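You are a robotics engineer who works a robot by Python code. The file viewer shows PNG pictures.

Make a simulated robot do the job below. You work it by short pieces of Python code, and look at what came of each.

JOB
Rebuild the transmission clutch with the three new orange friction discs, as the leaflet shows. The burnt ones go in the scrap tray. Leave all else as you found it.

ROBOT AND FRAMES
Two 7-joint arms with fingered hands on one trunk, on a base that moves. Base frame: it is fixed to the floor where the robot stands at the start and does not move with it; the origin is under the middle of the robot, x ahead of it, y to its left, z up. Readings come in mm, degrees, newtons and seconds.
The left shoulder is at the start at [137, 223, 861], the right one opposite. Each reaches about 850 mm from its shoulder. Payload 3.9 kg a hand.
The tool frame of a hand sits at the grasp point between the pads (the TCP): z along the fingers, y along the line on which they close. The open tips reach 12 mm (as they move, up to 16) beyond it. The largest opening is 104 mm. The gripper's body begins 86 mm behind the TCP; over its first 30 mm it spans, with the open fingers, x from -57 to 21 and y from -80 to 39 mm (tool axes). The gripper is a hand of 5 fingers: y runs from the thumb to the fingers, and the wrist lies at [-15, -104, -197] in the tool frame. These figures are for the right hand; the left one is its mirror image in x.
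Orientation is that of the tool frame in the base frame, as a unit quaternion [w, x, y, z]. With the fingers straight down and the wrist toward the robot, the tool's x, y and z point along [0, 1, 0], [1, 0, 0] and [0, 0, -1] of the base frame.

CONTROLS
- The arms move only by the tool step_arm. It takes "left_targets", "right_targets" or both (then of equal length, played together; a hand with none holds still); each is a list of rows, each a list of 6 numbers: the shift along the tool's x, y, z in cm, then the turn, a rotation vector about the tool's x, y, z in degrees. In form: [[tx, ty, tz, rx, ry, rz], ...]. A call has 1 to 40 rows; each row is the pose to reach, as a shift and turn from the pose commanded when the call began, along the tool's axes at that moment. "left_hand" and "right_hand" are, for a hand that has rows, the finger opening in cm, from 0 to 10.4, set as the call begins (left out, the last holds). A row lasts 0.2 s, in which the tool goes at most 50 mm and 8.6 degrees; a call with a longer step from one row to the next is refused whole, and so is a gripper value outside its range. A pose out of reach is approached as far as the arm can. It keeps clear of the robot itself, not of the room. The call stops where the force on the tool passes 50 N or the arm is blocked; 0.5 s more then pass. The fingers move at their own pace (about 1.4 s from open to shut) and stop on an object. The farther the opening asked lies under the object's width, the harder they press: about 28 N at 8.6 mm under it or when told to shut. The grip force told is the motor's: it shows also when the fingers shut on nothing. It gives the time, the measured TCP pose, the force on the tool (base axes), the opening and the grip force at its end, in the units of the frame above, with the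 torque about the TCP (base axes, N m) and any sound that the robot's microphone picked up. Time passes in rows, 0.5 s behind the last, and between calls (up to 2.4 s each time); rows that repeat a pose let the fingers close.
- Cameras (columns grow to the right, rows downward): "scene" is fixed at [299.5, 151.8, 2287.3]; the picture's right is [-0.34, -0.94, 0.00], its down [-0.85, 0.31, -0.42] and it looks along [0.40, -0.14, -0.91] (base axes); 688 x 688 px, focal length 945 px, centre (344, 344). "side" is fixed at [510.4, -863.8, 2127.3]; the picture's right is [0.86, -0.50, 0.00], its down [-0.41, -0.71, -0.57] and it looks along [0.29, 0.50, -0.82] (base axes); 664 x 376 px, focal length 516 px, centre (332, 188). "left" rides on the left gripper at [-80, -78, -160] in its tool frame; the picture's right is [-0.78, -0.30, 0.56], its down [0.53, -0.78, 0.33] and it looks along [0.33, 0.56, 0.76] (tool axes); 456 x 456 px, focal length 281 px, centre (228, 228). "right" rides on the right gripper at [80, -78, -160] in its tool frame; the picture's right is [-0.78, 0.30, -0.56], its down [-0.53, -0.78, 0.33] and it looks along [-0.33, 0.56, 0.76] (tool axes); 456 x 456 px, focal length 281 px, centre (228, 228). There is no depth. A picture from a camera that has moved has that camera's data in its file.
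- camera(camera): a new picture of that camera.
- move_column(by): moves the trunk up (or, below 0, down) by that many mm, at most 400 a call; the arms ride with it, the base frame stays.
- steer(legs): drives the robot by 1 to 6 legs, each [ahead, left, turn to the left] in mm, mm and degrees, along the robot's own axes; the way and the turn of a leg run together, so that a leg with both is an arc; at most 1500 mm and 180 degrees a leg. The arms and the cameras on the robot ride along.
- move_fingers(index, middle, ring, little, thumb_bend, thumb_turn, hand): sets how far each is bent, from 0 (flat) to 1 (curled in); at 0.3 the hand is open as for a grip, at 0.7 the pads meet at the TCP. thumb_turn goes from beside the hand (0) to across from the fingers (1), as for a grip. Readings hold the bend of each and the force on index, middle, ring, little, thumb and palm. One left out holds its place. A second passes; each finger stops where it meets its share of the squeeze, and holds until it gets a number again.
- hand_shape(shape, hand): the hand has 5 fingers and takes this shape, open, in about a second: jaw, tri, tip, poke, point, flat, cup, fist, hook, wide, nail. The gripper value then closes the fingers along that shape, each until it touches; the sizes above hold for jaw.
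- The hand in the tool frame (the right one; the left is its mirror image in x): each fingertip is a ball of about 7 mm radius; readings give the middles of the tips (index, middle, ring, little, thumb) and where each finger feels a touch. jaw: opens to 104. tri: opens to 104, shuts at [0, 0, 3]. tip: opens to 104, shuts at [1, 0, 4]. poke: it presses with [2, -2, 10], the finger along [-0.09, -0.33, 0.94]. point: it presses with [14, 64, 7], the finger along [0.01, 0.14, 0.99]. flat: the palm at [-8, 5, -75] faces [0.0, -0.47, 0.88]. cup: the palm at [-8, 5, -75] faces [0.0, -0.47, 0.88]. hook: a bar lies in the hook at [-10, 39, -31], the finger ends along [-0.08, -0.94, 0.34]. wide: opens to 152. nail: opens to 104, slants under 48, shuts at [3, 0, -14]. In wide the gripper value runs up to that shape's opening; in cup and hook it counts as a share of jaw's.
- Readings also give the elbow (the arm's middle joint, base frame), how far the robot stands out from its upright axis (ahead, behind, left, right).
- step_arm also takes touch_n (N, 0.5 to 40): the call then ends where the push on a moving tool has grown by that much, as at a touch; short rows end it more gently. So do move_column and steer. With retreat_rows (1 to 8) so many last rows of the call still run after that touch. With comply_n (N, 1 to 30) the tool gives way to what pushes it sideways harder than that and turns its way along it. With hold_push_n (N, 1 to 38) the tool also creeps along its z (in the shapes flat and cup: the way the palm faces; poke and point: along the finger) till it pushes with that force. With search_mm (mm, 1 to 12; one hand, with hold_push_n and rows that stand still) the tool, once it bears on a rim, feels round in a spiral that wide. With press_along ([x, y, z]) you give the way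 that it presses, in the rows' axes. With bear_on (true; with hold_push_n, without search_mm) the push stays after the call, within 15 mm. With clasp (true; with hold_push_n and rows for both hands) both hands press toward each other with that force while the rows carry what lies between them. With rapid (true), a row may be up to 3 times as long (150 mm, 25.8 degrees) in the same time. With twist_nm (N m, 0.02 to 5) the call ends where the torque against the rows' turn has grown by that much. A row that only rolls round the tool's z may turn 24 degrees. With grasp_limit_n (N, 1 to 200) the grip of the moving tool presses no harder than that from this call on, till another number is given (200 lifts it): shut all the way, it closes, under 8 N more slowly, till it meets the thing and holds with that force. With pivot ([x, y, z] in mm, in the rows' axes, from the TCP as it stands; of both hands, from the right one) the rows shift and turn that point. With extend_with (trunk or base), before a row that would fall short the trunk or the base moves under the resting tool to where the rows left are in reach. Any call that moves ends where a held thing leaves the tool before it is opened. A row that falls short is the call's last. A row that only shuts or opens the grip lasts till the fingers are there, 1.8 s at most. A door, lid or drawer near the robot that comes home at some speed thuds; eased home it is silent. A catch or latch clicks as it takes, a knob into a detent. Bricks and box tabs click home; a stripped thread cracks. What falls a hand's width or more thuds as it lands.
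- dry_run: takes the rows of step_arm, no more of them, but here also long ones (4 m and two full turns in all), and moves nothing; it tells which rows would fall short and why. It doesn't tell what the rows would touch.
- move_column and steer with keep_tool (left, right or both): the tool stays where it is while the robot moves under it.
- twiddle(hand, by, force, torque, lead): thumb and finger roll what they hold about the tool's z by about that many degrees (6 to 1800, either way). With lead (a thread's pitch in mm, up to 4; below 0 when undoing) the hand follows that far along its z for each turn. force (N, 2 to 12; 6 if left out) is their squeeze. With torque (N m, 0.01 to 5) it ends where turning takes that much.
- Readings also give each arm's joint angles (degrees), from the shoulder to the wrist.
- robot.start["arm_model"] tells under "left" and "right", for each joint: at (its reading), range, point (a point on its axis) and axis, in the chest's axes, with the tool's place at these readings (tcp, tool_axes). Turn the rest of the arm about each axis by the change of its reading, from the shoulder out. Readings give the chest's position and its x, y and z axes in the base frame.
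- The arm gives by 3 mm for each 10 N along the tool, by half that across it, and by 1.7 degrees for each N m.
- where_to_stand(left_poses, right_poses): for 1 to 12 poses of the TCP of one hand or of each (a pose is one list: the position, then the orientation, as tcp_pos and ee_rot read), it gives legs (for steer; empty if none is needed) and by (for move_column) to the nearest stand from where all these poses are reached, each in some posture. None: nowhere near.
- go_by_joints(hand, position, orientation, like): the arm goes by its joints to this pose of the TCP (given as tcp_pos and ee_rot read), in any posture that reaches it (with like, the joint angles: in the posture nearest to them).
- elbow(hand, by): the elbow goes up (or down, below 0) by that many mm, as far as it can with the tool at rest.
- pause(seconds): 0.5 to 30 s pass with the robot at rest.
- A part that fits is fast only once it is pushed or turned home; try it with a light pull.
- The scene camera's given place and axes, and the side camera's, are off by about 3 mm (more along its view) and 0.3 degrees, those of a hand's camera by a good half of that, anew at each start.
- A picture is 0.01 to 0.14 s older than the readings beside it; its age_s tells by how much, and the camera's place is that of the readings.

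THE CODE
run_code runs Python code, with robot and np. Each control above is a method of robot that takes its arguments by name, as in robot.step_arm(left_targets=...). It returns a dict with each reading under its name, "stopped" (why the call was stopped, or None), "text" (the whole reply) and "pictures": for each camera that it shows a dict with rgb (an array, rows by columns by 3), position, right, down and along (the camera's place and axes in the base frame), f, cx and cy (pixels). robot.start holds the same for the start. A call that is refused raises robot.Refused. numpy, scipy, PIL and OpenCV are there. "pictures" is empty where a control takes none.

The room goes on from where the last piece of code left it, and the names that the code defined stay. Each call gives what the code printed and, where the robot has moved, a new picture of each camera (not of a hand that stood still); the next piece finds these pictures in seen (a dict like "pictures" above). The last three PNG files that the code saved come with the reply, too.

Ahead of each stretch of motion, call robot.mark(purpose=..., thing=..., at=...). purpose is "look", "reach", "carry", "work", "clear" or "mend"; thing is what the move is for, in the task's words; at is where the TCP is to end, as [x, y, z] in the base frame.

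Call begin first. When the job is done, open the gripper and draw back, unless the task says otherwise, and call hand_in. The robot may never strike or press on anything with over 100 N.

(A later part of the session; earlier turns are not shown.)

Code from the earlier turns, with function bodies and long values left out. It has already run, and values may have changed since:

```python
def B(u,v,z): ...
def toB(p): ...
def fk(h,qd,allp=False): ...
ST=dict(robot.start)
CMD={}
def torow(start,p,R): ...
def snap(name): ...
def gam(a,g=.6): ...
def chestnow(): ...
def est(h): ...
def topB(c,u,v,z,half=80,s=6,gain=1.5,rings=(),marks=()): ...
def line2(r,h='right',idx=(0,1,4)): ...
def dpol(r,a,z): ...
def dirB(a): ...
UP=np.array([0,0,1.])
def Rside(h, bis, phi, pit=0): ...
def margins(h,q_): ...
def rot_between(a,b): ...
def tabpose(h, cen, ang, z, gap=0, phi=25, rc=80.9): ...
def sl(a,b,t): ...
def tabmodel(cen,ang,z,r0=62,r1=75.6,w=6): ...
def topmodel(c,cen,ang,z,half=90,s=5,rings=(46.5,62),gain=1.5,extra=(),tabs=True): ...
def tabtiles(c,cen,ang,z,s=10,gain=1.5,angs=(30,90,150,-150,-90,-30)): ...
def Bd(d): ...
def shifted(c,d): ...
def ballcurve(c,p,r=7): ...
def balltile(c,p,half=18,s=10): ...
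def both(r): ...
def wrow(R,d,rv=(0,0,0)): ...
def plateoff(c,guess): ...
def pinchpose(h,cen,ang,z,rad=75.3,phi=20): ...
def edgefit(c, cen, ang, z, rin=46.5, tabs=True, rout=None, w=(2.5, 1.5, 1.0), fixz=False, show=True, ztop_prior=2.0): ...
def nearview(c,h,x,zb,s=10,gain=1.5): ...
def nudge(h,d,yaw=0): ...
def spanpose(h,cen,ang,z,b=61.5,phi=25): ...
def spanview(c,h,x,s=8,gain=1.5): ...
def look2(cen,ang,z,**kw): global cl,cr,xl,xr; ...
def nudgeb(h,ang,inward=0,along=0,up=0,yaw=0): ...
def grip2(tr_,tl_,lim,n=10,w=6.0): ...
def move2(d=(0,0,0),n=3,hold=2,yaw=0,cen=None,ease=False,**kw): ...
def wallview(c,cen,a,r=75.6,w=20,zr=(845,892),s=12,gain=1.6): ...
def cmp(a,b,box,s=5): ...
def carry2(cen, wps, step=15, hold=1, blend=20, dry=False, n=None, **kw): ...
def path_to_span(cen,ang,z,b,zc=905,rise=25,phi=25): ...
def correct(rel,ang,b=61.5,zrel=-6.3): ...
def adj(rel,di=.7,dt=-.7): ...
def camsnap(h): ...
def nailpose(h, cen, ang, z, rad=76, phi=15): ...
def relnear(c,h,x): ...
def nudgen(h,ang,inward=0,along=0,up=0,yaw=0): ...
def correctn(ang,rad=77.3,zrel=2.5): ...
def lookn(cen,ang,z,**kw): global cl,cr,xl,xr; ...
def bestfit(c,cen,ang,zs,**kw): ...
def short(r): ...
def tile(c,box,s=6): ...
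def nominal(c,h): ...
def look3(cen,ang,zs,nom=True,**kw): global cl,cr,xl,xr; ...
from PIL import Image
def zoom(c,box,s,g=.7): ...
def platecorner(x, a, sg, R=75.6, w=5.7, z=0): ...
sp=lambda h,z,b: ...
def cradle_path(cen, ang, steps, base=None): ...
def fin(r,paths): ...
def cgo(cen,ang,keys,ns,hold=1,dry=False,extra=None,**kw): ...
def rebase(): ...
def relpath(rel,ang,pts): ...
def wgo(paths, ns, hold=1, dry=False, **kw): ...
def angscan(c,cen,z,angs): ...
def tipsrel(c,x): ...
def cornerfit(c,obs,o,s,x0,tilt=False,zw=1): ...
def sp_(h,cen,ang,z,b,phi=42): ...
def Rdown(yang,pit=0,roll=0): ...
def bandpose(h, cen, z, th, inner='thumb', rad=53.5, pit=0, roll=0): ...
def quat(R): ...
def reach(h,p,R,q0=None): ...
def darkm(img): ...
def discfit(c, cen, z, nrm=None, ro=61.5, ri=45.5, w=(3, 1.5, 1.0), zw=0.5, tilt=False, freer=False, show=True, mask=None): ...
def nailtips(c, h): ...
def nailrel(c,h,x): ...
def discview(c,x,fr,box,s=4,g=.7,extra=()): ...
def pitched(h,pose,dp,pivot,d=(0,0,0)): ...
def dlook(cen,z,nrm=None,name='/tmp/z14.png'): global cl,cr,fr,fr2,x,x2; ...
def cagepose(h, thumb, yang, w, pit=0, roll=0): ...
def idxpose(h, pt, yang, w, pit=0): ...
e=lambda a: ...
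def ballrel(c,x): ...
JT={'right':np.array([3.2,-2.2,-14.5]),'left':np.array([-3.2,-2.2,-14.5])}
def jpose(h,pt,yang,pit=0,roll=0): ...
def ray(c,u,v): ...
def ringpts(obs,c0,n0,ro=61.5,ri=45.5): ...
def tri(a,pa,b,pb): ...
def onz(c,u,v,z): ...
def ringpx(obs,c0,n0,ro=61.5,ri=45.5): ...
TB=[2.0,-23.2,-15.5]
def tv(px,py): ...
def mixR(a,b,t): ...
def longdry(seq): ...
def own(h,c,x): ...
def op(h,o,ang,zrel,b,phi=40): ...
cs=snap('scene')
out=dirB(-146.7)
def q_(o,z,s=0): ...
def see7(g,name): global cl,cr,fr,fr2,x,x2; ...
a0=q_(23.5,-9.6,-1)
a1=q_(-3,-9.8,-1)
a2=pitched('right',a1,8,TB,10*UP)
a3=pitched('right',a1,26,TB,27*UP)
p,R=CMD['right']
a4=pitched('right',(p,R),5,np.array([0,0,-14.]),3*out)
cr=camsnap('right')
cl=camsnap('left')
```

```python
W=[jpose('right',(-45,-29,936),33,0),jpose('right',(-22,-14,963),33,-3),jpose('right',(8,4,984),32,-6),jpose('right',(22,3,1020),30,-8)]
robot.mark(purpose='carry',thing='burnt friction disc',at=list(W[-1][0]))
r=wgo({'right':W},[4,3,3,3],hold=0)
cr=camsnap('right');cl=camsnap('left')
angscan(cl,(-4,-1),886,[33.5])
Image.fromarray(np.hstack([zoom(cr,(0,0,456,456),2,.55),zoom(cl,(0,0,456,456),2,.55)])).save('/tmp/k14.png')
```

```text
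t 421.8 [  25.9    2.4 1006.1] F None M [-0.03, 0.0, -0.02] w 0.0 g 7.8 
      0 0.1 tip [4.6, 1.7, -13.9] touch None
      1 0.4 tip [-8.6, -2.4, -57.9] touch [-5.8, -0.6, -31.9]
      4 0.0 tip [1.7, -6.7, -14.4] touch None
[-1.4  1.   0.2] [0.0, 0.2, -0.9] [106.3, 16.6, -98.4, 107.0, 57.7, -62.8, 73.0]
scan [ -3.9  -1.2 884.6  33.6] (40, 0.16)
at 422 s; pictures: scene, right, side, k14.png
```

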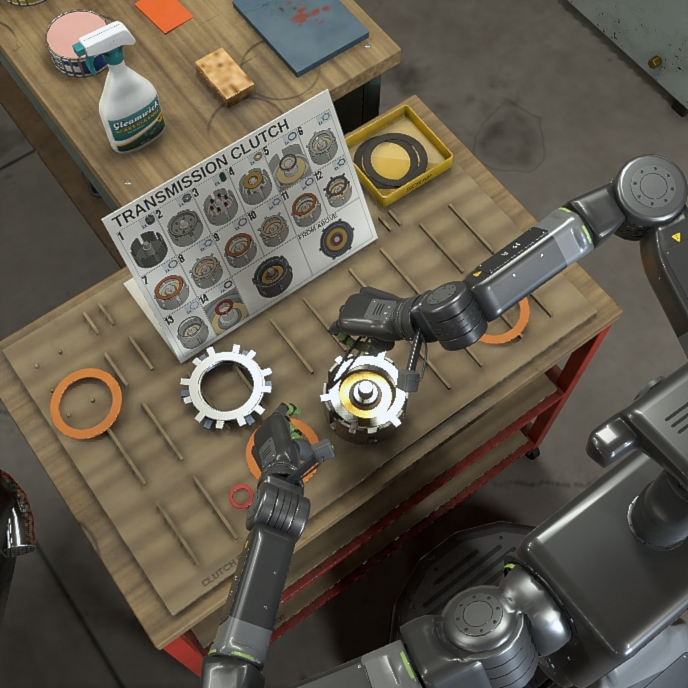

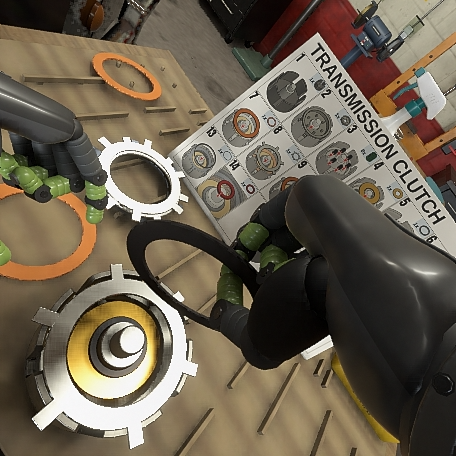

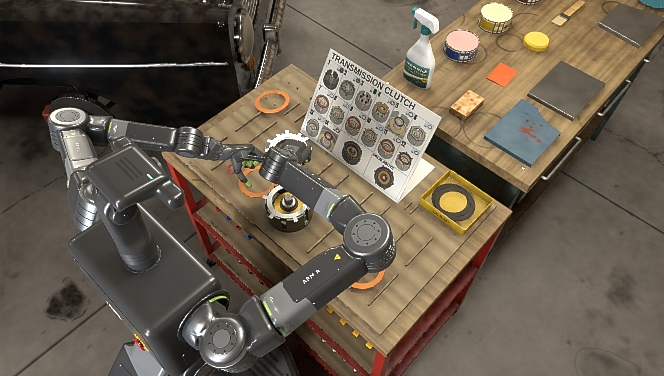

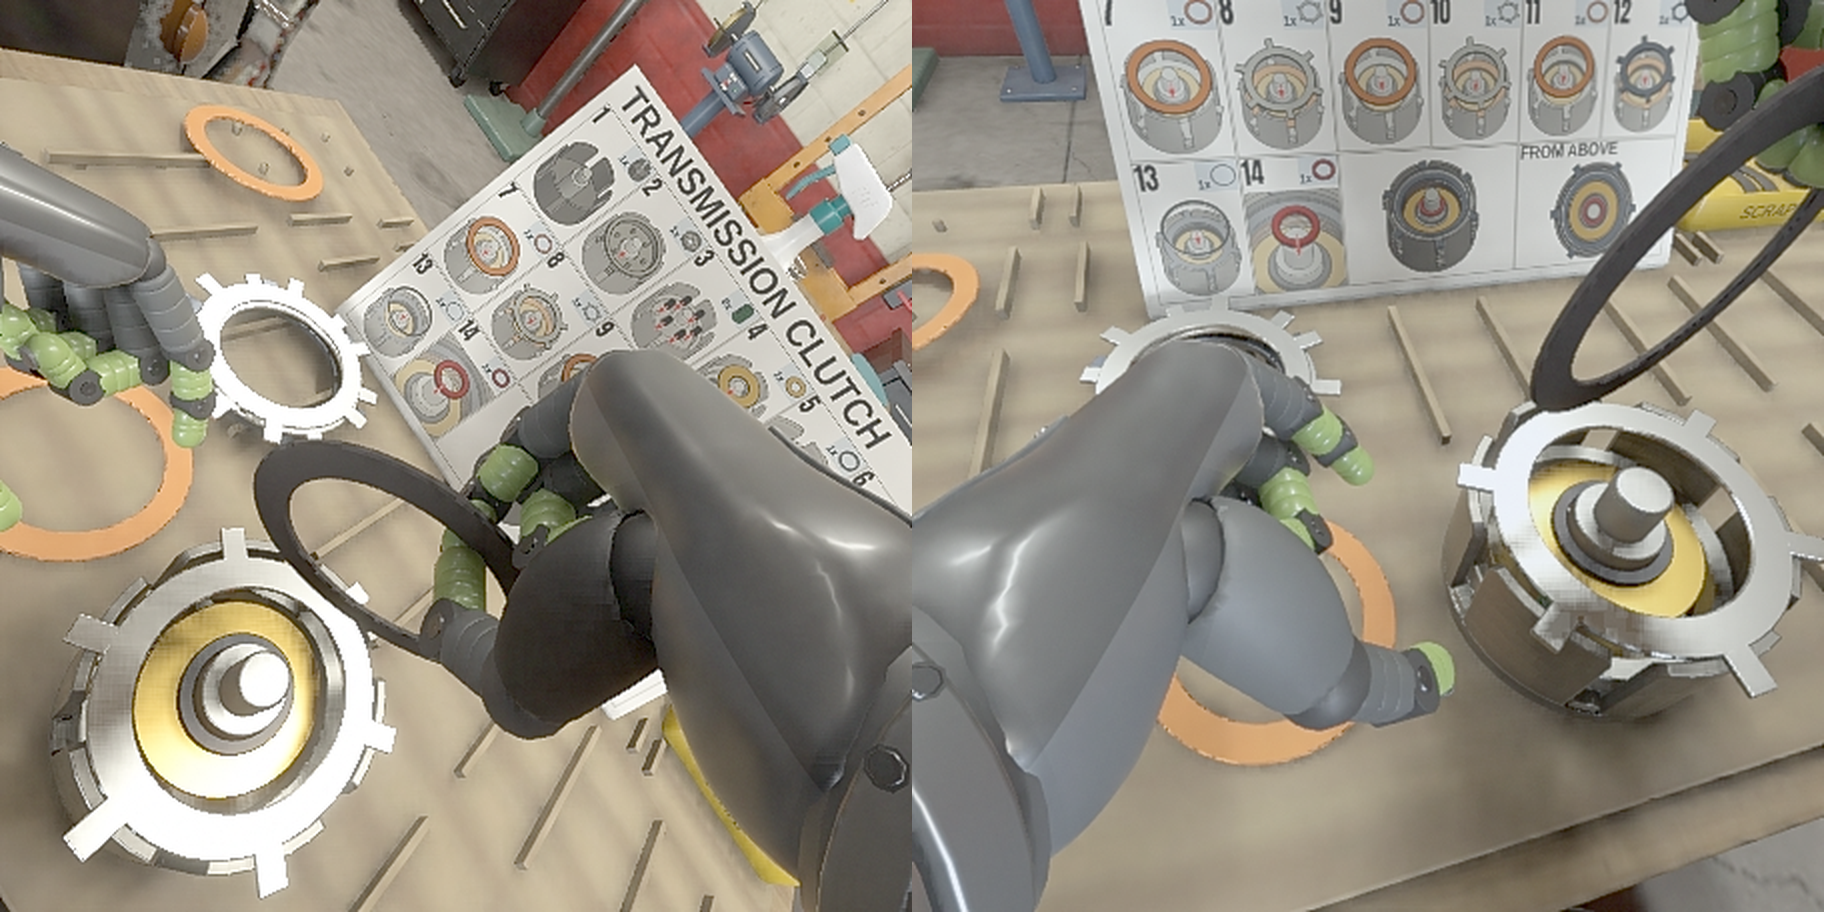

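```python
po=[(255,490),(268,455),(300,440),(380,456),(440,483),(268,550),(310,595),(380,640),(430,660)]
pi=[(290,505),(305,482),(350,481),(420,507),(305,560),(360,606),(410,628)]
lo=[(x_-912,y_) for x_,y_ in[(1532,390),(1550,320),(1620,220),(1720,125),(1790,78),(1560,410),(1650,375),(1740,300),(1800,225)]]
li=[(x_-912,y_) for x_,y_ in[(1570,372),(1590,320),(1660,235),(1740,170),(1620,370),(1700,318),(1780,230)]]
c7,n7=ringpx([(cr,np.zeros(2),2,po,pi),(cl,np.zeros(2),2,lo,li)],B(35,20,985),Bd((.7,.3,.6)))
p,R=est('right');print('tool frame centre',R.inv().apply(c7-p).round(1),'normal',R.inv().apply(n7).round(2),'J',toB(p+R.apply(JT['right'])).round(1))
```

```text
centre [ 46.2  16.5 966.9] normal [0.34 0.38 0.86] rms px 13.84 lowest [ 81.1  56.3 935.5] highest [ 11.4 -23.2 998.2] v range -40.0 73.0
tool frame centre [ 2.2 18.9 42.4] normal [ 0.17  0.6  -0.78] J [  20.6    3.1 1020.2]
at 422 s; pictures: none, as the robot has not moved
```

```python
import io,contextlib
def ringbest(obs,c0,normals):
    best=None
    for n0 in normals:
        n0=np.array(n0,float);buf=io.StringIO()
        with contextlib.redirect_stdout(buf): c,n=ringpx(obs,c0,Bd(n0))
        t=buf.getvalue();rms=float(t.split('rms px')[1].split()[0])
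        if best is None or rms<best[0]: best=(rms,c,n,t)
    print(best[3],end='');return best[1],best[2]
c7,n7=ringbest([(cr,np.zeros(2),2,po,pi),(cl,np.zeros(2),2,lo,li)],B(30,10,980),[(1,0,.2),(1,.5,.3),(1,-.4,.3),(.8,.2,.6),(.6,.8,.3)])
p,R=est('right');print('tool frame centre',R.inv().apply(c7-p).round(1),'normal',R.inv().apply(n7).round(2),'J',toB(p+R.apply(JT['right'])).round(1))
```

```text
centre [ 27.6   9.  977.9] normal [0.95 0.31 0.08] rms px 1.9 lowest [ 32.2  10.5 916.6] highest [  22.9    7.5 1039.2] v range -50.0 68.0
tool frame centre [ 4.9  0.7 28.6] normal [-0.21  0.98  0.06] J [  20.6    3.1 1020.2]
at 422 s; pictures: none, as the robot has not moved
```

```python
for J,yaw,pit in [((408,-338,930),5,-40),((400,-338,930),5,-40),((390,-338,930),5,-40),((400,-338,960),5,-35),((408,-338,930),0,-30),((408,-338,930),5,-48),((380,-338,930),5,-35)]:
    P=jpose('right',J,yaw,pit)
    t=robot.dry_run(right_targets=[torow(CMD['right'],*jpose('right',(205,-290,980),15,-25)),torow(CMD['right'],*P)])['text']
    print(J,yaw,pit,reach('right',*P,q0=[81,28,-82,40,61,-12,22]),t[:260].replace('\n',' '))
```

```text
(408, -338, 930) 5 -40 (array([  80.,    9., -106.,    7.,   48.,    6.,   56.]), np.float64(24.3)) right hand would fall short: row 2 (row 2: the arm is stretched; short by 22.0 mm and 2.0 degrees; the last pose is in reach with the trunk moved by -150.0 mm; with extend_with the robot looks for a place from which the rows are in reach) right fingertips at t
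(400, -338, 930) 5 -40 (array([  80.,    9., -110.,    7.,   48.,    6.,   61.]), np.float64(17.0)) right hand would fall short: row 2 (row 2: the arm is stretched; short by 14.0 mm and 1.0 degrees; the last pose is in reach with the trunk moved by -150.0 mm; with extend_with the robot looks for a place from which the rows are in reach) right fingertips at t
(390, -338, 930) 5 -40 (array([  81.,   10., -114.,    8.,   47.,    7.,   66.]), np.float64(7.8)) every row is in reach right fingertips at the last pose, as now bent (base frame): [[1296.0, -294.0, 935.0], [1271.0, -317.0, 967.0], [1271.0, -335.0, 971.0], [1271.0, -347.0, 973.0], [1289.0, -298.0, 930.0]]
(400, -338, 960) 5 -35 (array([ 81.,   9., -53.,   7.,  89., -11., -36.]), np.float64(14.2)) right hand would fall short: row 2 (row 2: joint 3 at its end (1 is at the shoulder); short by 18.0 mm and 1.0 degrees; the last pose is in reach with the trunk moved by -150.0 mm; with extend_with the robot looks for a place from which the rows are in reach) 
(408, -338, 930) 0 -30 (array([ 81.,   8., -73.,   7.,  70.,  -9.,   4.]), np.float64(27.8)) right hand would fall short: row 2 (row 2: the arm is stretched; short by 30.0 mm and 2.0 degrees; the last pose is in reach with the trunk moved by -200.0 mm; with extend_with the robot looks for a place from which the rows are in reach) right fingertips at t
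(408, -338, 930) 5 -48 (array([ 77.,   9., -81.,   7.,  55.,  11.,  25.]), np.float64(23.7)) right hand would fall short: row 2 (row 2: the arm is stretched; short by 21.0 mm and 2.0 degrees; the last pose is in reach with the trunk moved by -150.0 mm; with extend_with the robot looks for a place from which the rows are in reach) right fingertips at t
(380, -338, 930) 5 -35 (array([ 78.,  10., -50.,   9.,  92., -11., -42.]), np.float64(1.7)) every row is in reach right fingertips at the last pose, as now bent (base frame): [[1286.0, -296.0, 935.0], [1264.0, -319.0, 969.0], [1264.0, -336.0, 974.0], [1265.0, -349.0, 976.0], [1279.0, -301.0, 931.0]]
at 422 s; pictures: scene, side
```

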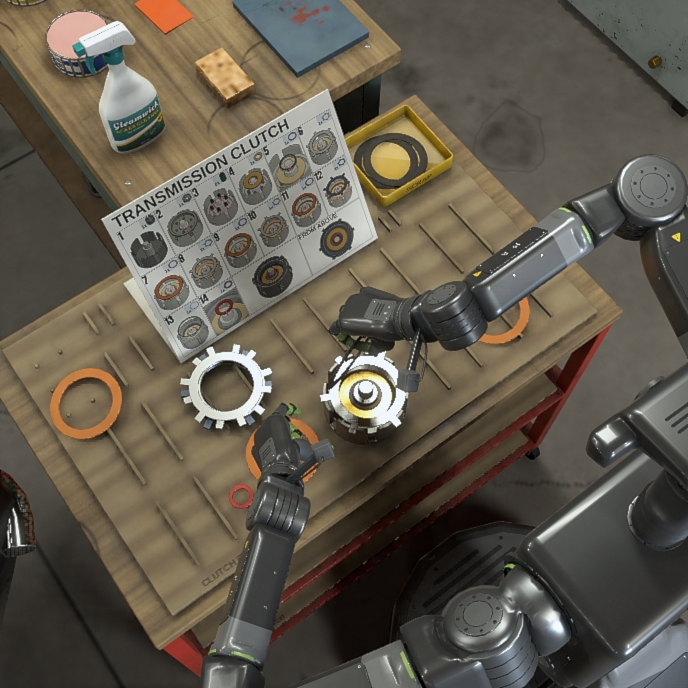

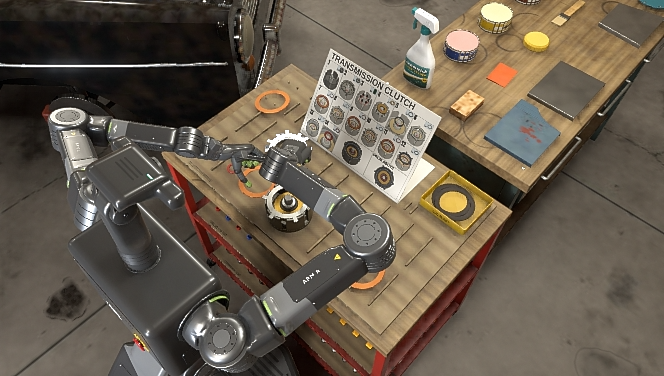

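```python
W=[jpose('right',(110,-150,1012),22,-15),jpose('right',(200,-295,992),14,-23),jpose('right',(290,-340,980),8,-31),jpose('right',(362,-340,962),6,-35),jpose('right',(380,-338,926),5,-35)]
robot.mark(purpose='carry',thing='burnt friction disc',at=list(W[-1][0]))
r=wgo({'right':W},[7,6,5,5,4],hold=0)
def trayview(name,z=835):
    global cr,cs
    cr=camsnap('right');cs=snap('scene')
    a=np.array(Image.fromarray(gam(cr['rgb'],.7)).resize((912,912),Image.LANCZOS))
    Image.fromarray(np.hstack([a,topB(cs,365,-345,z,half=114,s=4)[:912,:912]])).save(name)
trayview('/tmp/k15.png',822)
```

```text
t 427.8 [ 390.5 -339.2  918. ] F None M [-0.02, -0.04, -0.02] w 0.0 g 7.6 
      0 0.0 tip [4.6, 1.7, -13.9] touch None
      1 0.3 tip [-8.6, -2.4, -57.9] touch [-6.7, 6.9, -30.1]
      4 0.0 tip [1.7, -6.7, -14.4] touch None
[0.2 2.  2.6] [0.6, 0.3, -0.3] [86.4, 13.4, -130.5, 18.5, 52.3, 3.6, 75.4]
at 428 s; pictures: scene, right, side, k15.png
```

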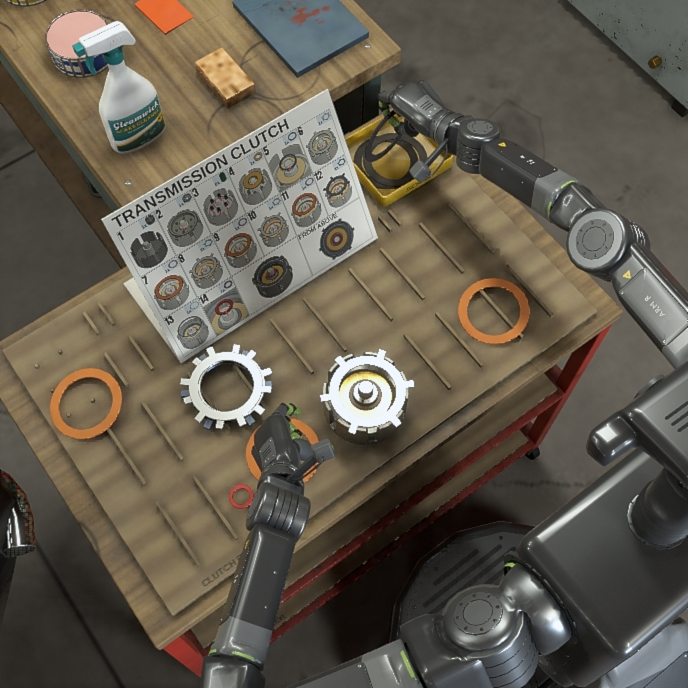

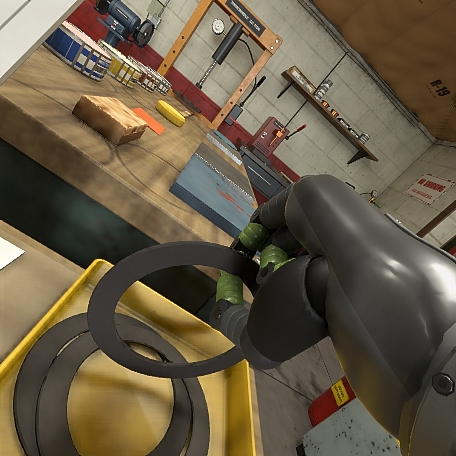

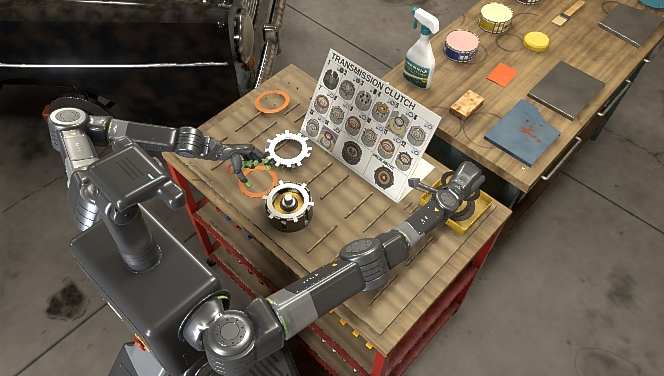

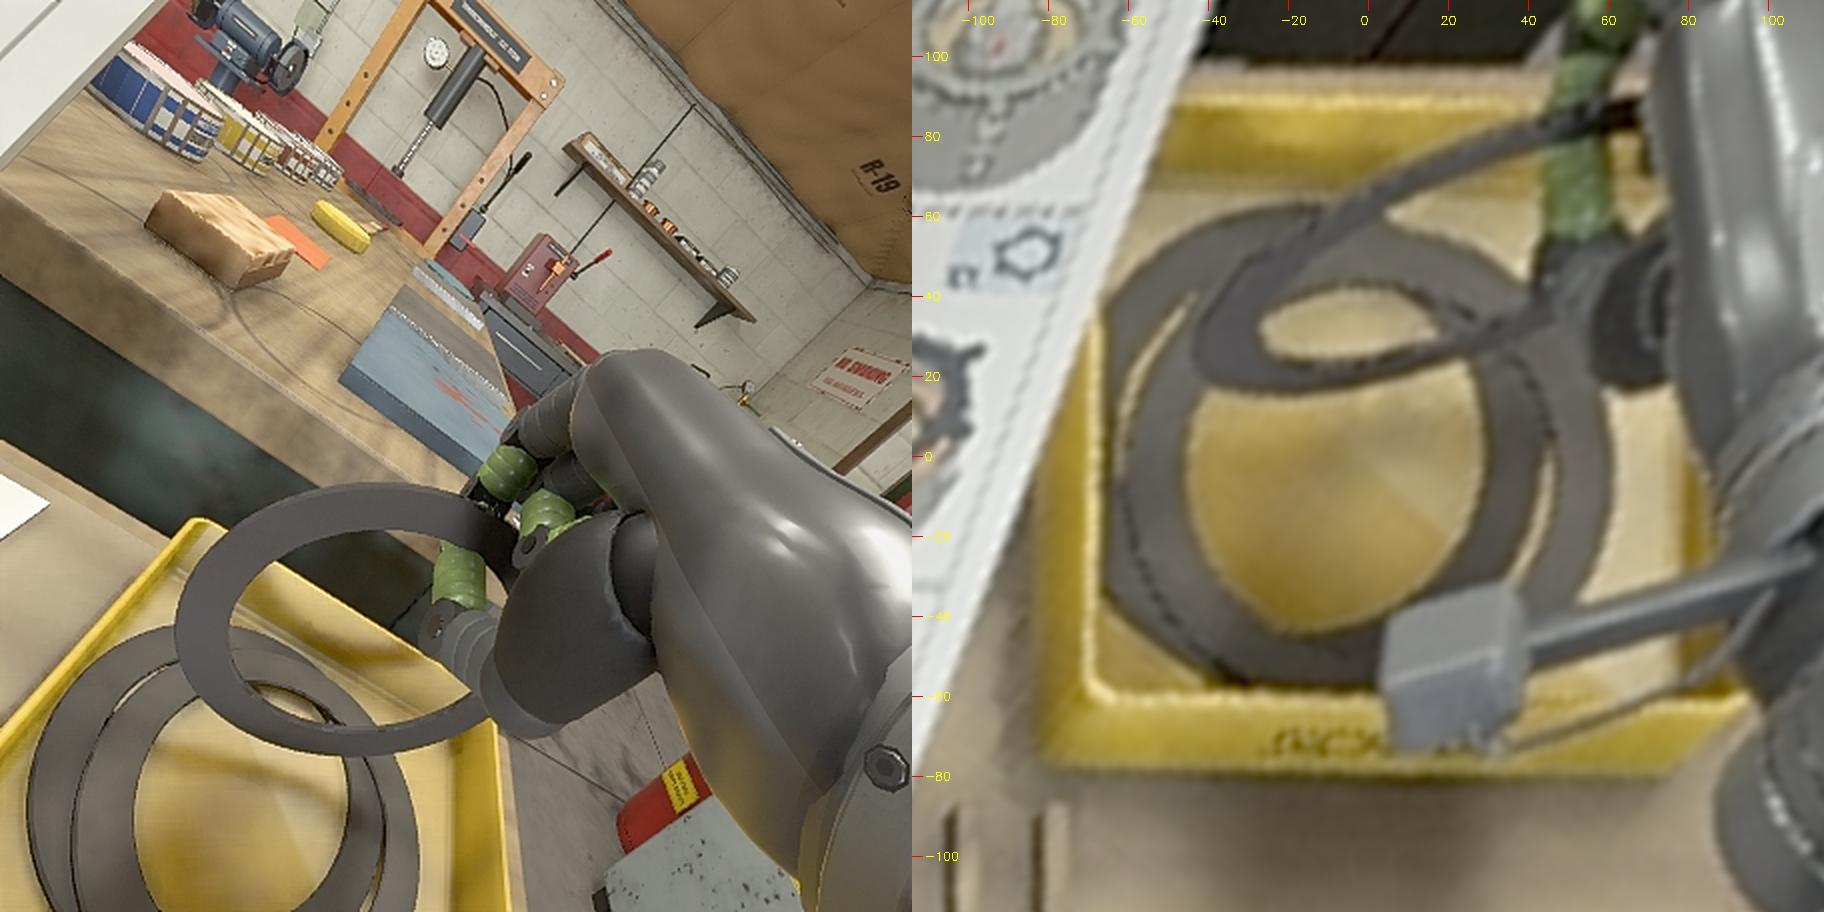

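```python
W=[jpose('right',(372,-339,914),5,-34),jpose('right',(348,-345,892),5,-30),jpose('right',(334,-355,866),5,-26),jpose('right',(348,-364,848),5,-29)]
robot.mark(purpose='carry',thing='burnt friction disc',at=list(W[-1][0]))
r=wgo({'right':W},[3,4,4,5],hold=1)
trayview('/tmp/k16.png',835)
```

```text
t 431.7 [ 356.4 -368.5  839.3] F None M [-0.03, 0.01, 0.0] w 0.0 g 7.9 
      0 0.0 tip [3.8, 2.9, -14.2] touch None
      1 0.0 tip [-9.2, -3.1, -59.5] touch None
      4 0.3 tip [1.7, -6.7, -14.4] touch [0.4, -28.2, -42.4]
[-0.8 -1.2  2.9] [0.0, 0.3, -0.2] [82.3, 16.5, -135.1, 21.4, 63.3, 5.5, 67.6]
at 432 s; pictures: scene, right, side, k16.png
```

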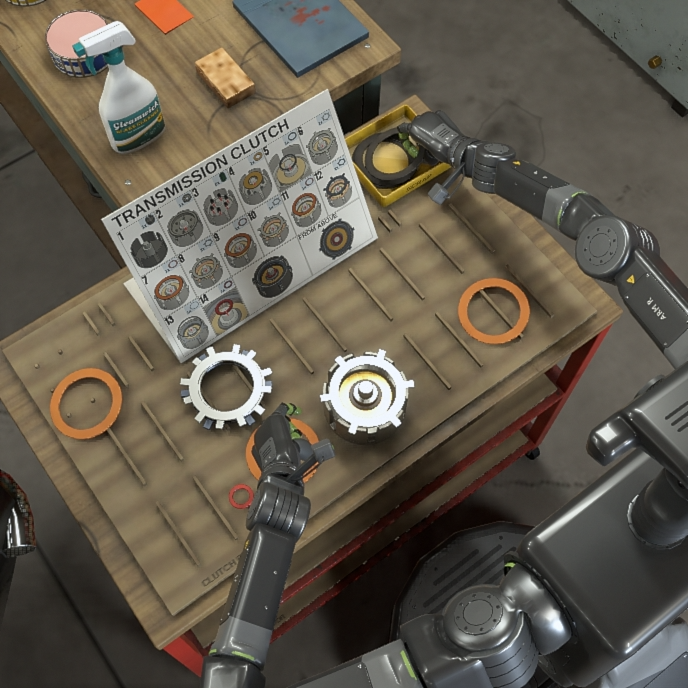

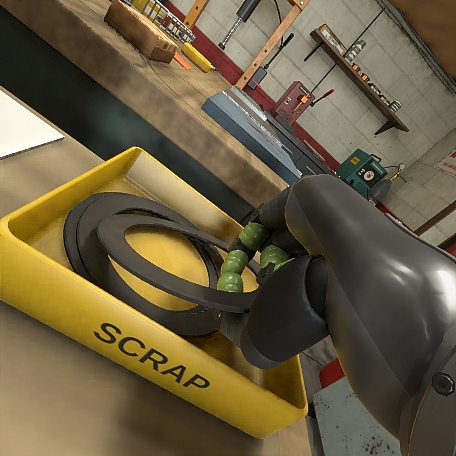

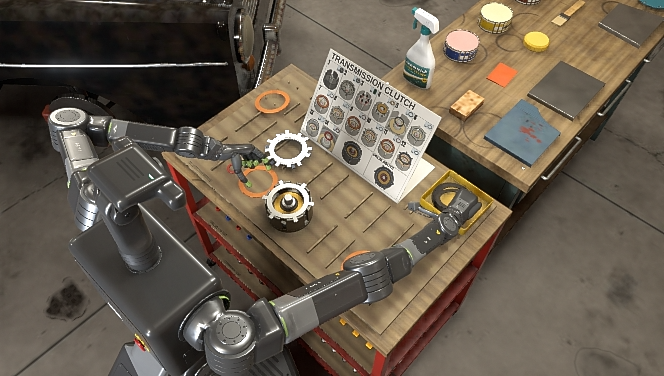

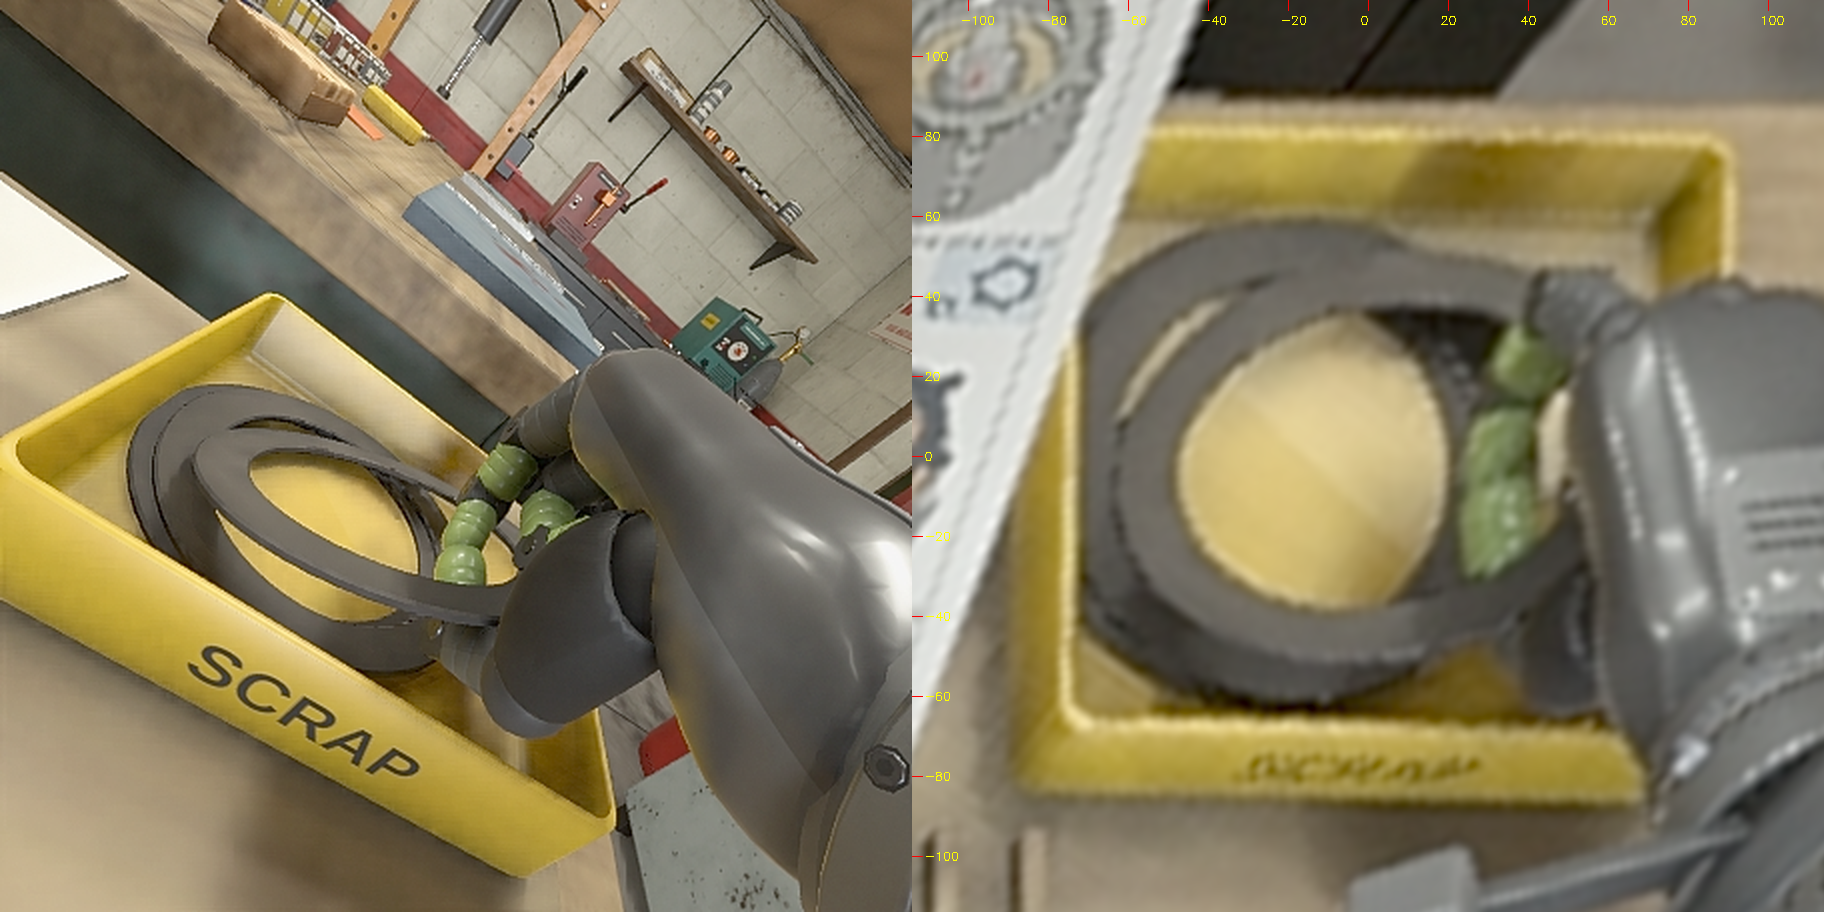

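```python
P0=jpose('right',(351,-367,857),5,-26);P=jpose('right',(340,-379,875),4,-18)
robot.mark(purpose='clear',thing='burnt friction disc',at=list(P[0]))
r=wgo({'right':[P0,P]},[3,5],hold=1,right_hand=7.0)
trayview('/tmp/k17.png',826);print(toB(cr['tips'][0]),toB(cr['tips'][4]))
```

```text
t 434.8 [ 345.9 -383.1  863.7] F None M [-0.03, -0.03, -0.02] w 70.5 g 0.1 
      0 0.1 tip [-0.2, 41.7, 2.8] touch None
      1 0.1 tip [-7.9, -3.1, -47.1] touch None
      4 0.0 tip [-0.1, -43.1, 2.4] touch None
[-0.9 -0.5  1.8] [-0.4, 0.5, -0.1] [89.2, 15.7, -147.9, 21.5, -8.0, 14.3, 150.6]
[ 385.91516875 -381.57683778  876.34051492] [ 305.51992184 -387.24669041  849.96501406]
at 435 s; pictures: scene, right, side, k17.png
```

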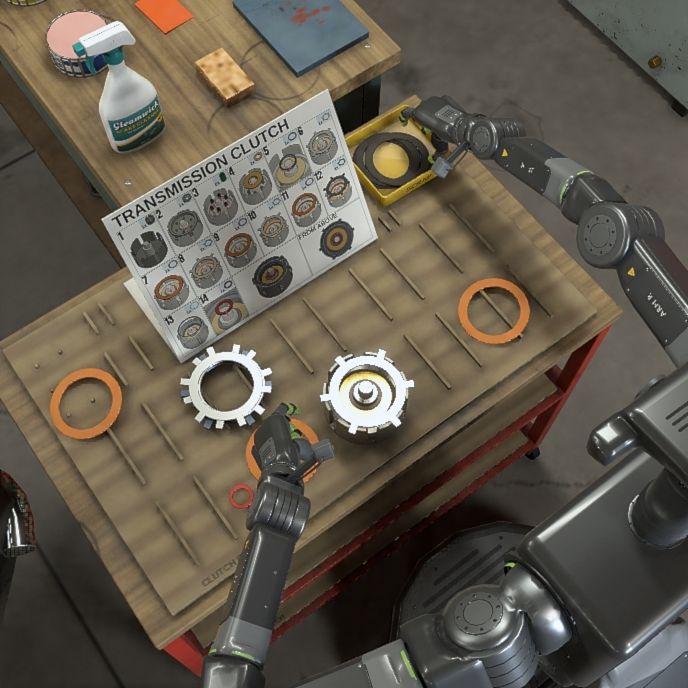

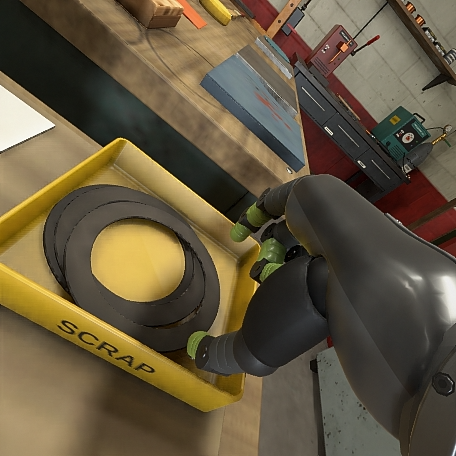

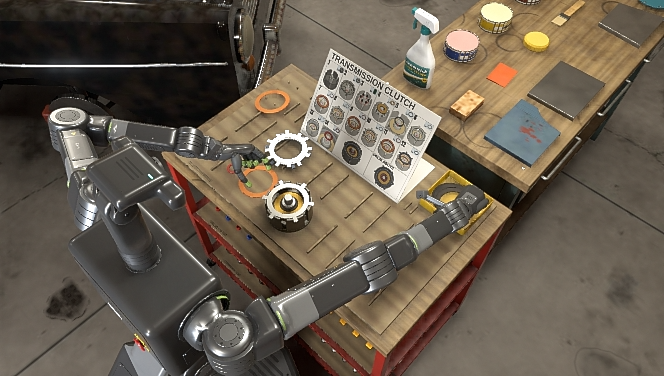

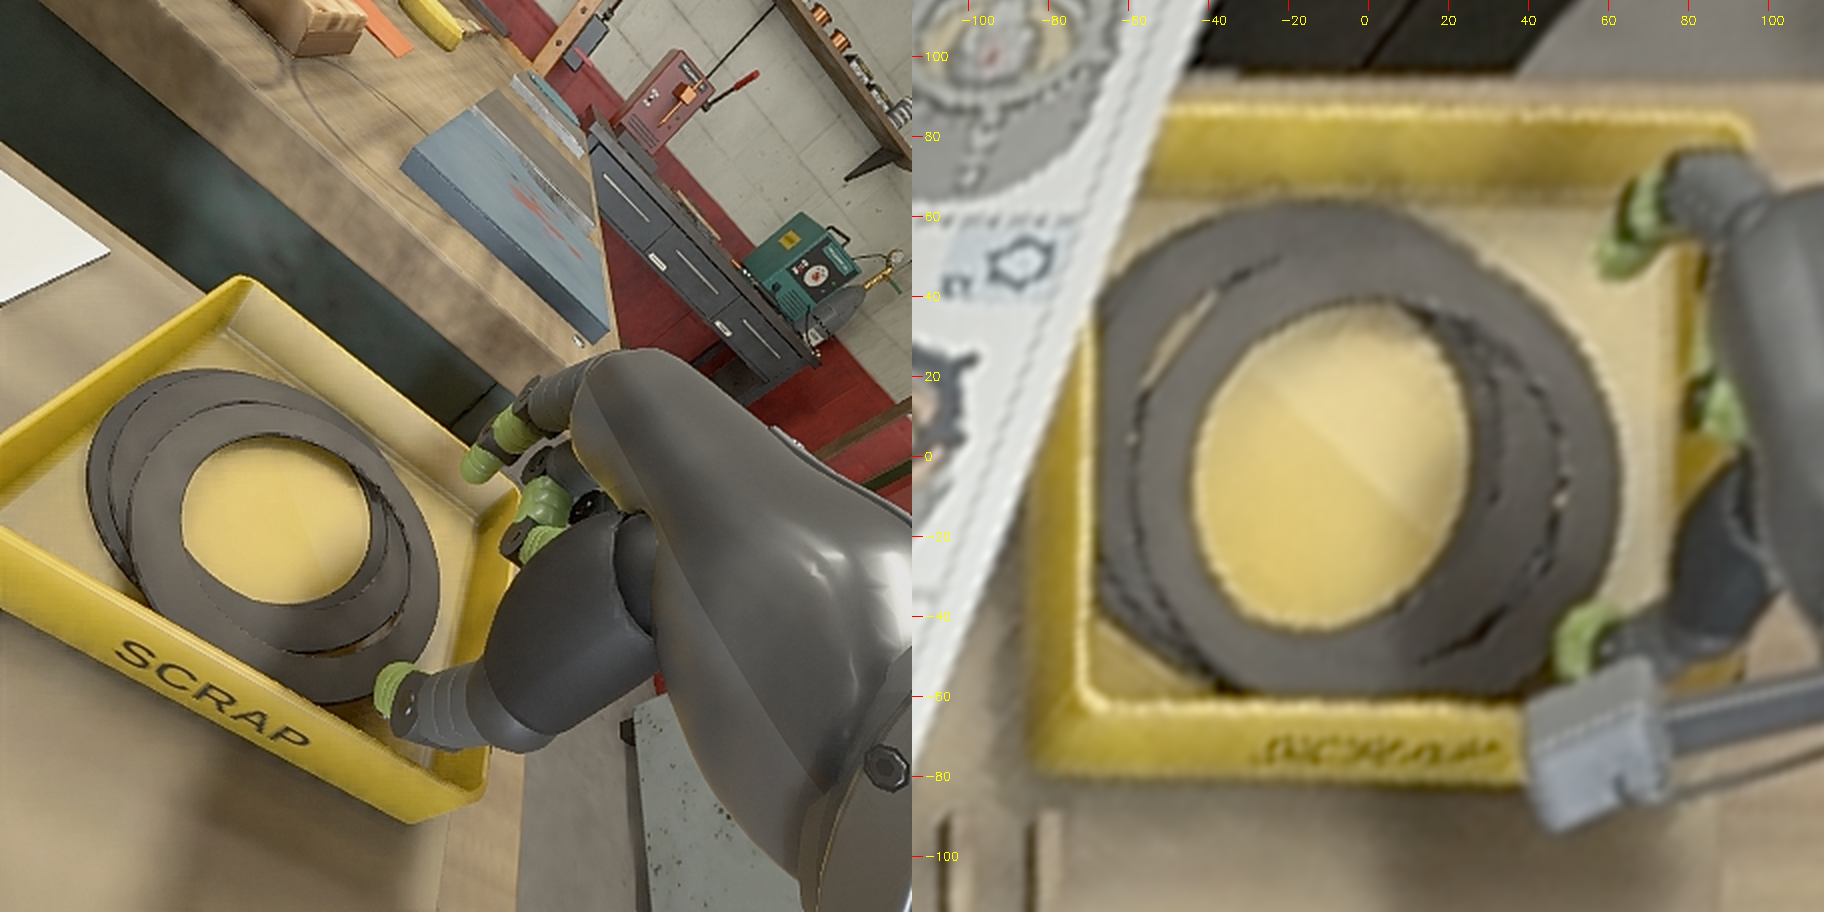

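```python
cen6=(-4.5,-2.5)
hov={h:sp_(h,cen6,33.6,886,82,40) for h in('right','left')}
pr,Rr=CMD['right']
WR=[(pr+Bd((-6,2,58)),Rr),(B(205,-300,985),mixR(Rr,hov['right'][1],.35)),(B(40,-150,950),mixR(Rr,hov['right'][1],.85))]
wgo({'right':WR+[hov['right']]},[3,6,7,5],dry=True)
robot.mark(purpose='reach',thing='bottom steel plate',at=list(hov['right'][0]))
r=wgo({'right':WR},[3,6,7],hold=0)
print(r['right_elbow'] if 'right_elbow' in r else [k for k in r if 'elb' in k])
```

```text
21 right hand would fall short: row 8, 9, 10, 11, 12, 13, 14, 15, 16, 17, 18, 19, 20, 21, 22 (row 8: joint 5, 7 at its end (1 is at the shoulder); short by 13.0 mm and 1.0 degrees; another posture of the arm reaches the last pose; with extend_with the robot looks for a place from which the rows are in reach)
right fingertips at the last pose, as now bent (base frame): [[887.0, -148.0, 888.0], [858.0, -199.0, 920.0], [860.0, -218.0, 916.0], [863.0, -230.0, 914.0], [808.0, -177.0, 887.0]]
16 right hand would fall short: row 8, 9, 10, 11, 12, 13, 14, 15, 16 (row 8: joint 5, 7 at its end (1 is at the shoulder); short by 13.0 mm and 1.0 degrees; another posture of the arm reaches the last pose; with extend_with the robot looks for a place from which the rows are in reach)
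right fingertips at the last pose, as now bent (base frame): [[943.0, -197.0, 951.0], [910.0, -245.0, 985.0], [912.0, -265.0, 983.0], [915.0, -277.0, 982.0], [863.0, -226.0, 947.0]]
Traceback (most recent call last):
  File "code241", line 7, in <module>
    r=wgo({'right':WR},[3,6,7],hold=0)
  File "code148", line 22, in wgo
    raise Short(tx)
Short: right hand would fall short: row 8, 9, 10, 11, 12, 13, 14, 15, 16 (row 8: joint 5, 7 at its end (1 is at the shoulder); short by 13.0 mm and 1.0 degrees; another posture of the arm reaches the last pose; with extend_with the robot looks for a place from which the rows are in reach)
right fingertips at the last pose, as now bent (base frame): [[943.0, -197.0, 951.0], [910.0, -245.0, 985.0], [912.0, -265.0, 983.0], [915.0, -277.0, 982.0], [863.0, -226.0, 947.0]]
at 435 s; pictures: scene, side
```

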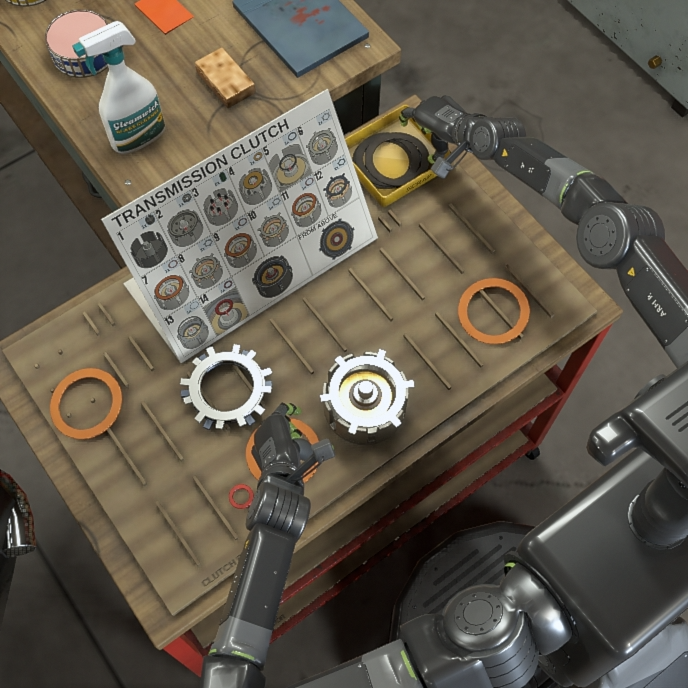

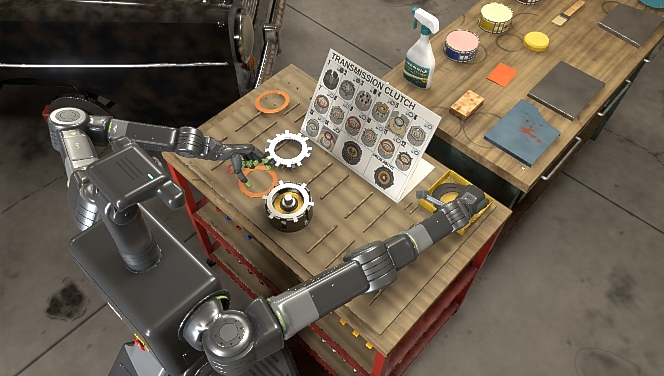

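```python
up1=(pr+Bd((-25,4,75)),Rr)
q1,e1=reach('right',*up1);print(q1,e1)
tgt=(B(20,-135,950),mixR(Rr,hov['right'][1],.95))
q2,e2=reach('right',*tgt,q0=[73,42,-87,121,32,-50,106]);print(q2,e2)
ch,CA=chestnow()
for t in np.linspace(0,1,9):
    p,R=fk('right',q1*(1-t)+q2*t);p=ch+CA@p;R=CA@R
    print(round(t,2),toB(p).round(),'cam',toB(p+R@np.array([80,-78,-160])).round(),'z',R[:,2].round(2))
wgo({'right':[(pr+Bd((-4,1,40)),Rr),up1]},[2,2],dry=True)
```

```text
[ 105.   23. -147.   44.  -33.   11.  172.] 6.0
[ 80.  52. -87. 121.  48. -43.  93.] 0.0
0.0 [ 327. -377.  942.] cam [ 194. -311. 1070.] z [ 0.29  0.13 -0.95]
0.12 [ 301. -319.  905.] cam [ 167. -285. 1043.] z [ 0.23  0.31 -0.93]
0.25 [ 274. -270.  889.] cam [ 140. -259. 1030.] z [ 0.18  0.45 -0.88]
0.38 [ 244. -229.  886.] cam [ 112. -235. 1029.] z [ 0.14  0.55 -0.83]
0.5 [ 212. -198.  891.] cam [  85. -214. 1039.] z [ 0.11  0.61 -0.78]
0.62 [ 175. -173.  902.] cam [  56. -198. 1055.] z [ 0.06  0.65 -0.76]
0.75 [ 131. -153.  917.] cam [  23. -185. 1076.] z [-0.01  0.66 -0.76]
0.88 [  79. -139.  934.] cam [ -15. -177. 1100.] z [-0.09  0.64 -0.76]
1.0 [  19. -130.  951.] cam [ -61. -173. 1124.] z [-0.2   0.59 -0.78]
4 every row is in reach
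right fingertips at the last pose, as now bent (base frame): [[1277.0, -339.0, 950.0], [1225.0, -366.0, 984.0], [1224.0, -385.0, 991.0], [1225.0, -396.0, 996.0], [1201.0, -367.0, 925.0]]
at 435 s; pictures: scene, side
```

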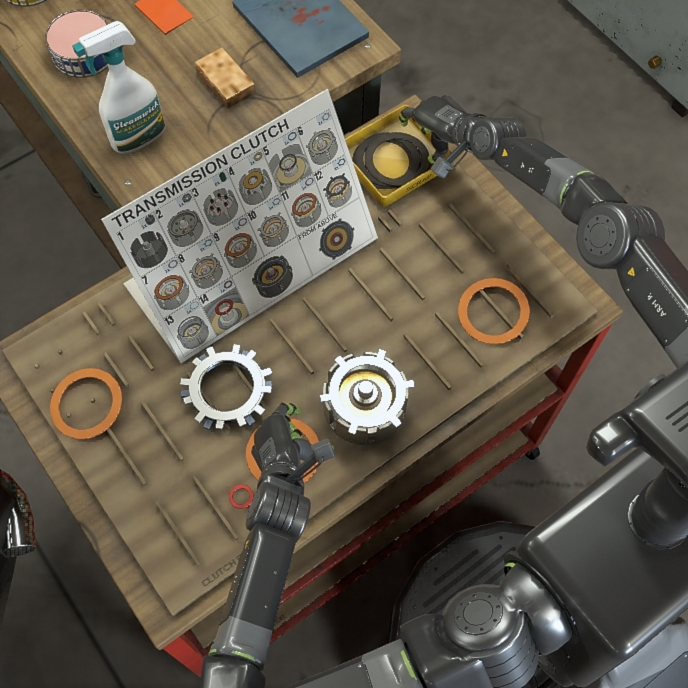

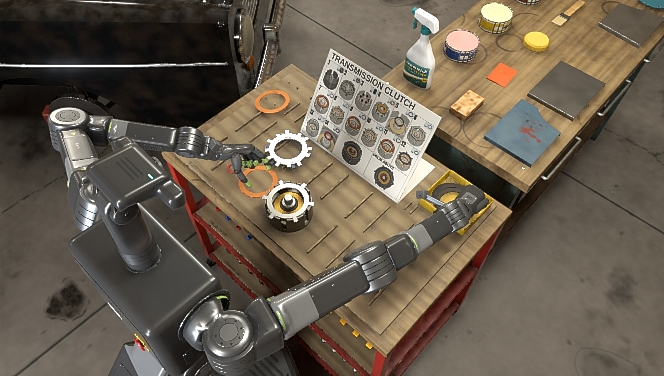

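```python
up1=(pr+Bd((-35,0,75)),Rr)
robot.mark(purpose='clear',thing='burnt friction disc',at=list(up1[0]))
r=wgo({'right':[(pr+Bd((-4,1,40)),Rr),up1]},[2,2],hold=0)
q1=np.array(ST['right_joint angles']);ch,CA=chestnow()
tgt=(B(20,-215,960),mixR(Rr,hov['right'][1],.8))
q2,e2=reach('right',*tgt,q0=[70,42,-80,115,40,-50,80]);print(q2,e2)
for t in np.linspace(0,1,9):
    p,R=fk('right',q1*(1-t)+q2*t);p=ch+CA@p;R=CA@R
    print(round(t,2),toB(p).round(),'index',toB(p+R@np.array([0,50,0])).round(),'cam',toB(p+R@np.array([80,-78,-160])).round(),'z',R[:,2].round(2))
```

```text
t 438.9 [ 309.2 -381.3  940.5] F None M [0.01, -0.01, 0.02] w 70.5 g 0.1 
      0 0.0 tip [-0.2, 41.7, 2.8] touch None
      1 0.0 tip [-7.9, -3.1, -47.1] touch None
      4 0.0 tip [-0.1, -43.1, 2.4] touch None
[-2.6  1.3  3.6] [-0.2, 0.1, 0.5] [61.1, 15.8, -8.0, 53.8, -157.1, 56.3, 172.2]
[ 73.  64. -76. 124.  56. -46.  76.] 0.0
0.0 [ 309. -383.  943.] index [ 356. -379.  958.] cam [ 179. -311. 1070.] z [ 0.3   0.11 -0.95]
0.12 [ 322. -326. 1059.] index [ 358. -313. 1091.] cam [ 142. -302. 1130.] z [ 0.53  0.36 -0.77]
0.25 [ 293. -270. 1159.] index [ 315. -254. 1202.] cam [  99. -290. 1172.] z [ 0.6   0.6  -0.53]
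0.38 [ 246. -230. 1227.] index [ 257. -219. 1275.] cam [  58. -276. 1200.] z [ 0.57  0.76 -0.31]
0.5 [ 206. -211. 1257.] index [ 215. -207. 1306.] cam [  23. -264. 1217.] z [ 0.5   0.84 -0.19]
0.62 [ 185. -205. 1241.] index [ 201. -208. 1288.] cam [  -3. -255. 1221.] z [ 0.47  0.86 -0.21]
0.75 [ 168. -205. 1174.] index [ 197. -210. 1215.] cam [ -20. -247. 1209.] z [ 0.41  0.83 -0.38]
0.88 [ 121. -208. 1068.] index [ 164. -210. 1094.] cam [ -37. -241. 1177.] z [ 0.24  0.72 -0.65]
1.0 [  16. -216.  957.] index [  66. -213.  960.] cam [ -72. -237. 1130.] z [-0.12  0.52 -0.85]
at 439 s; pictures: scene, right, side
```

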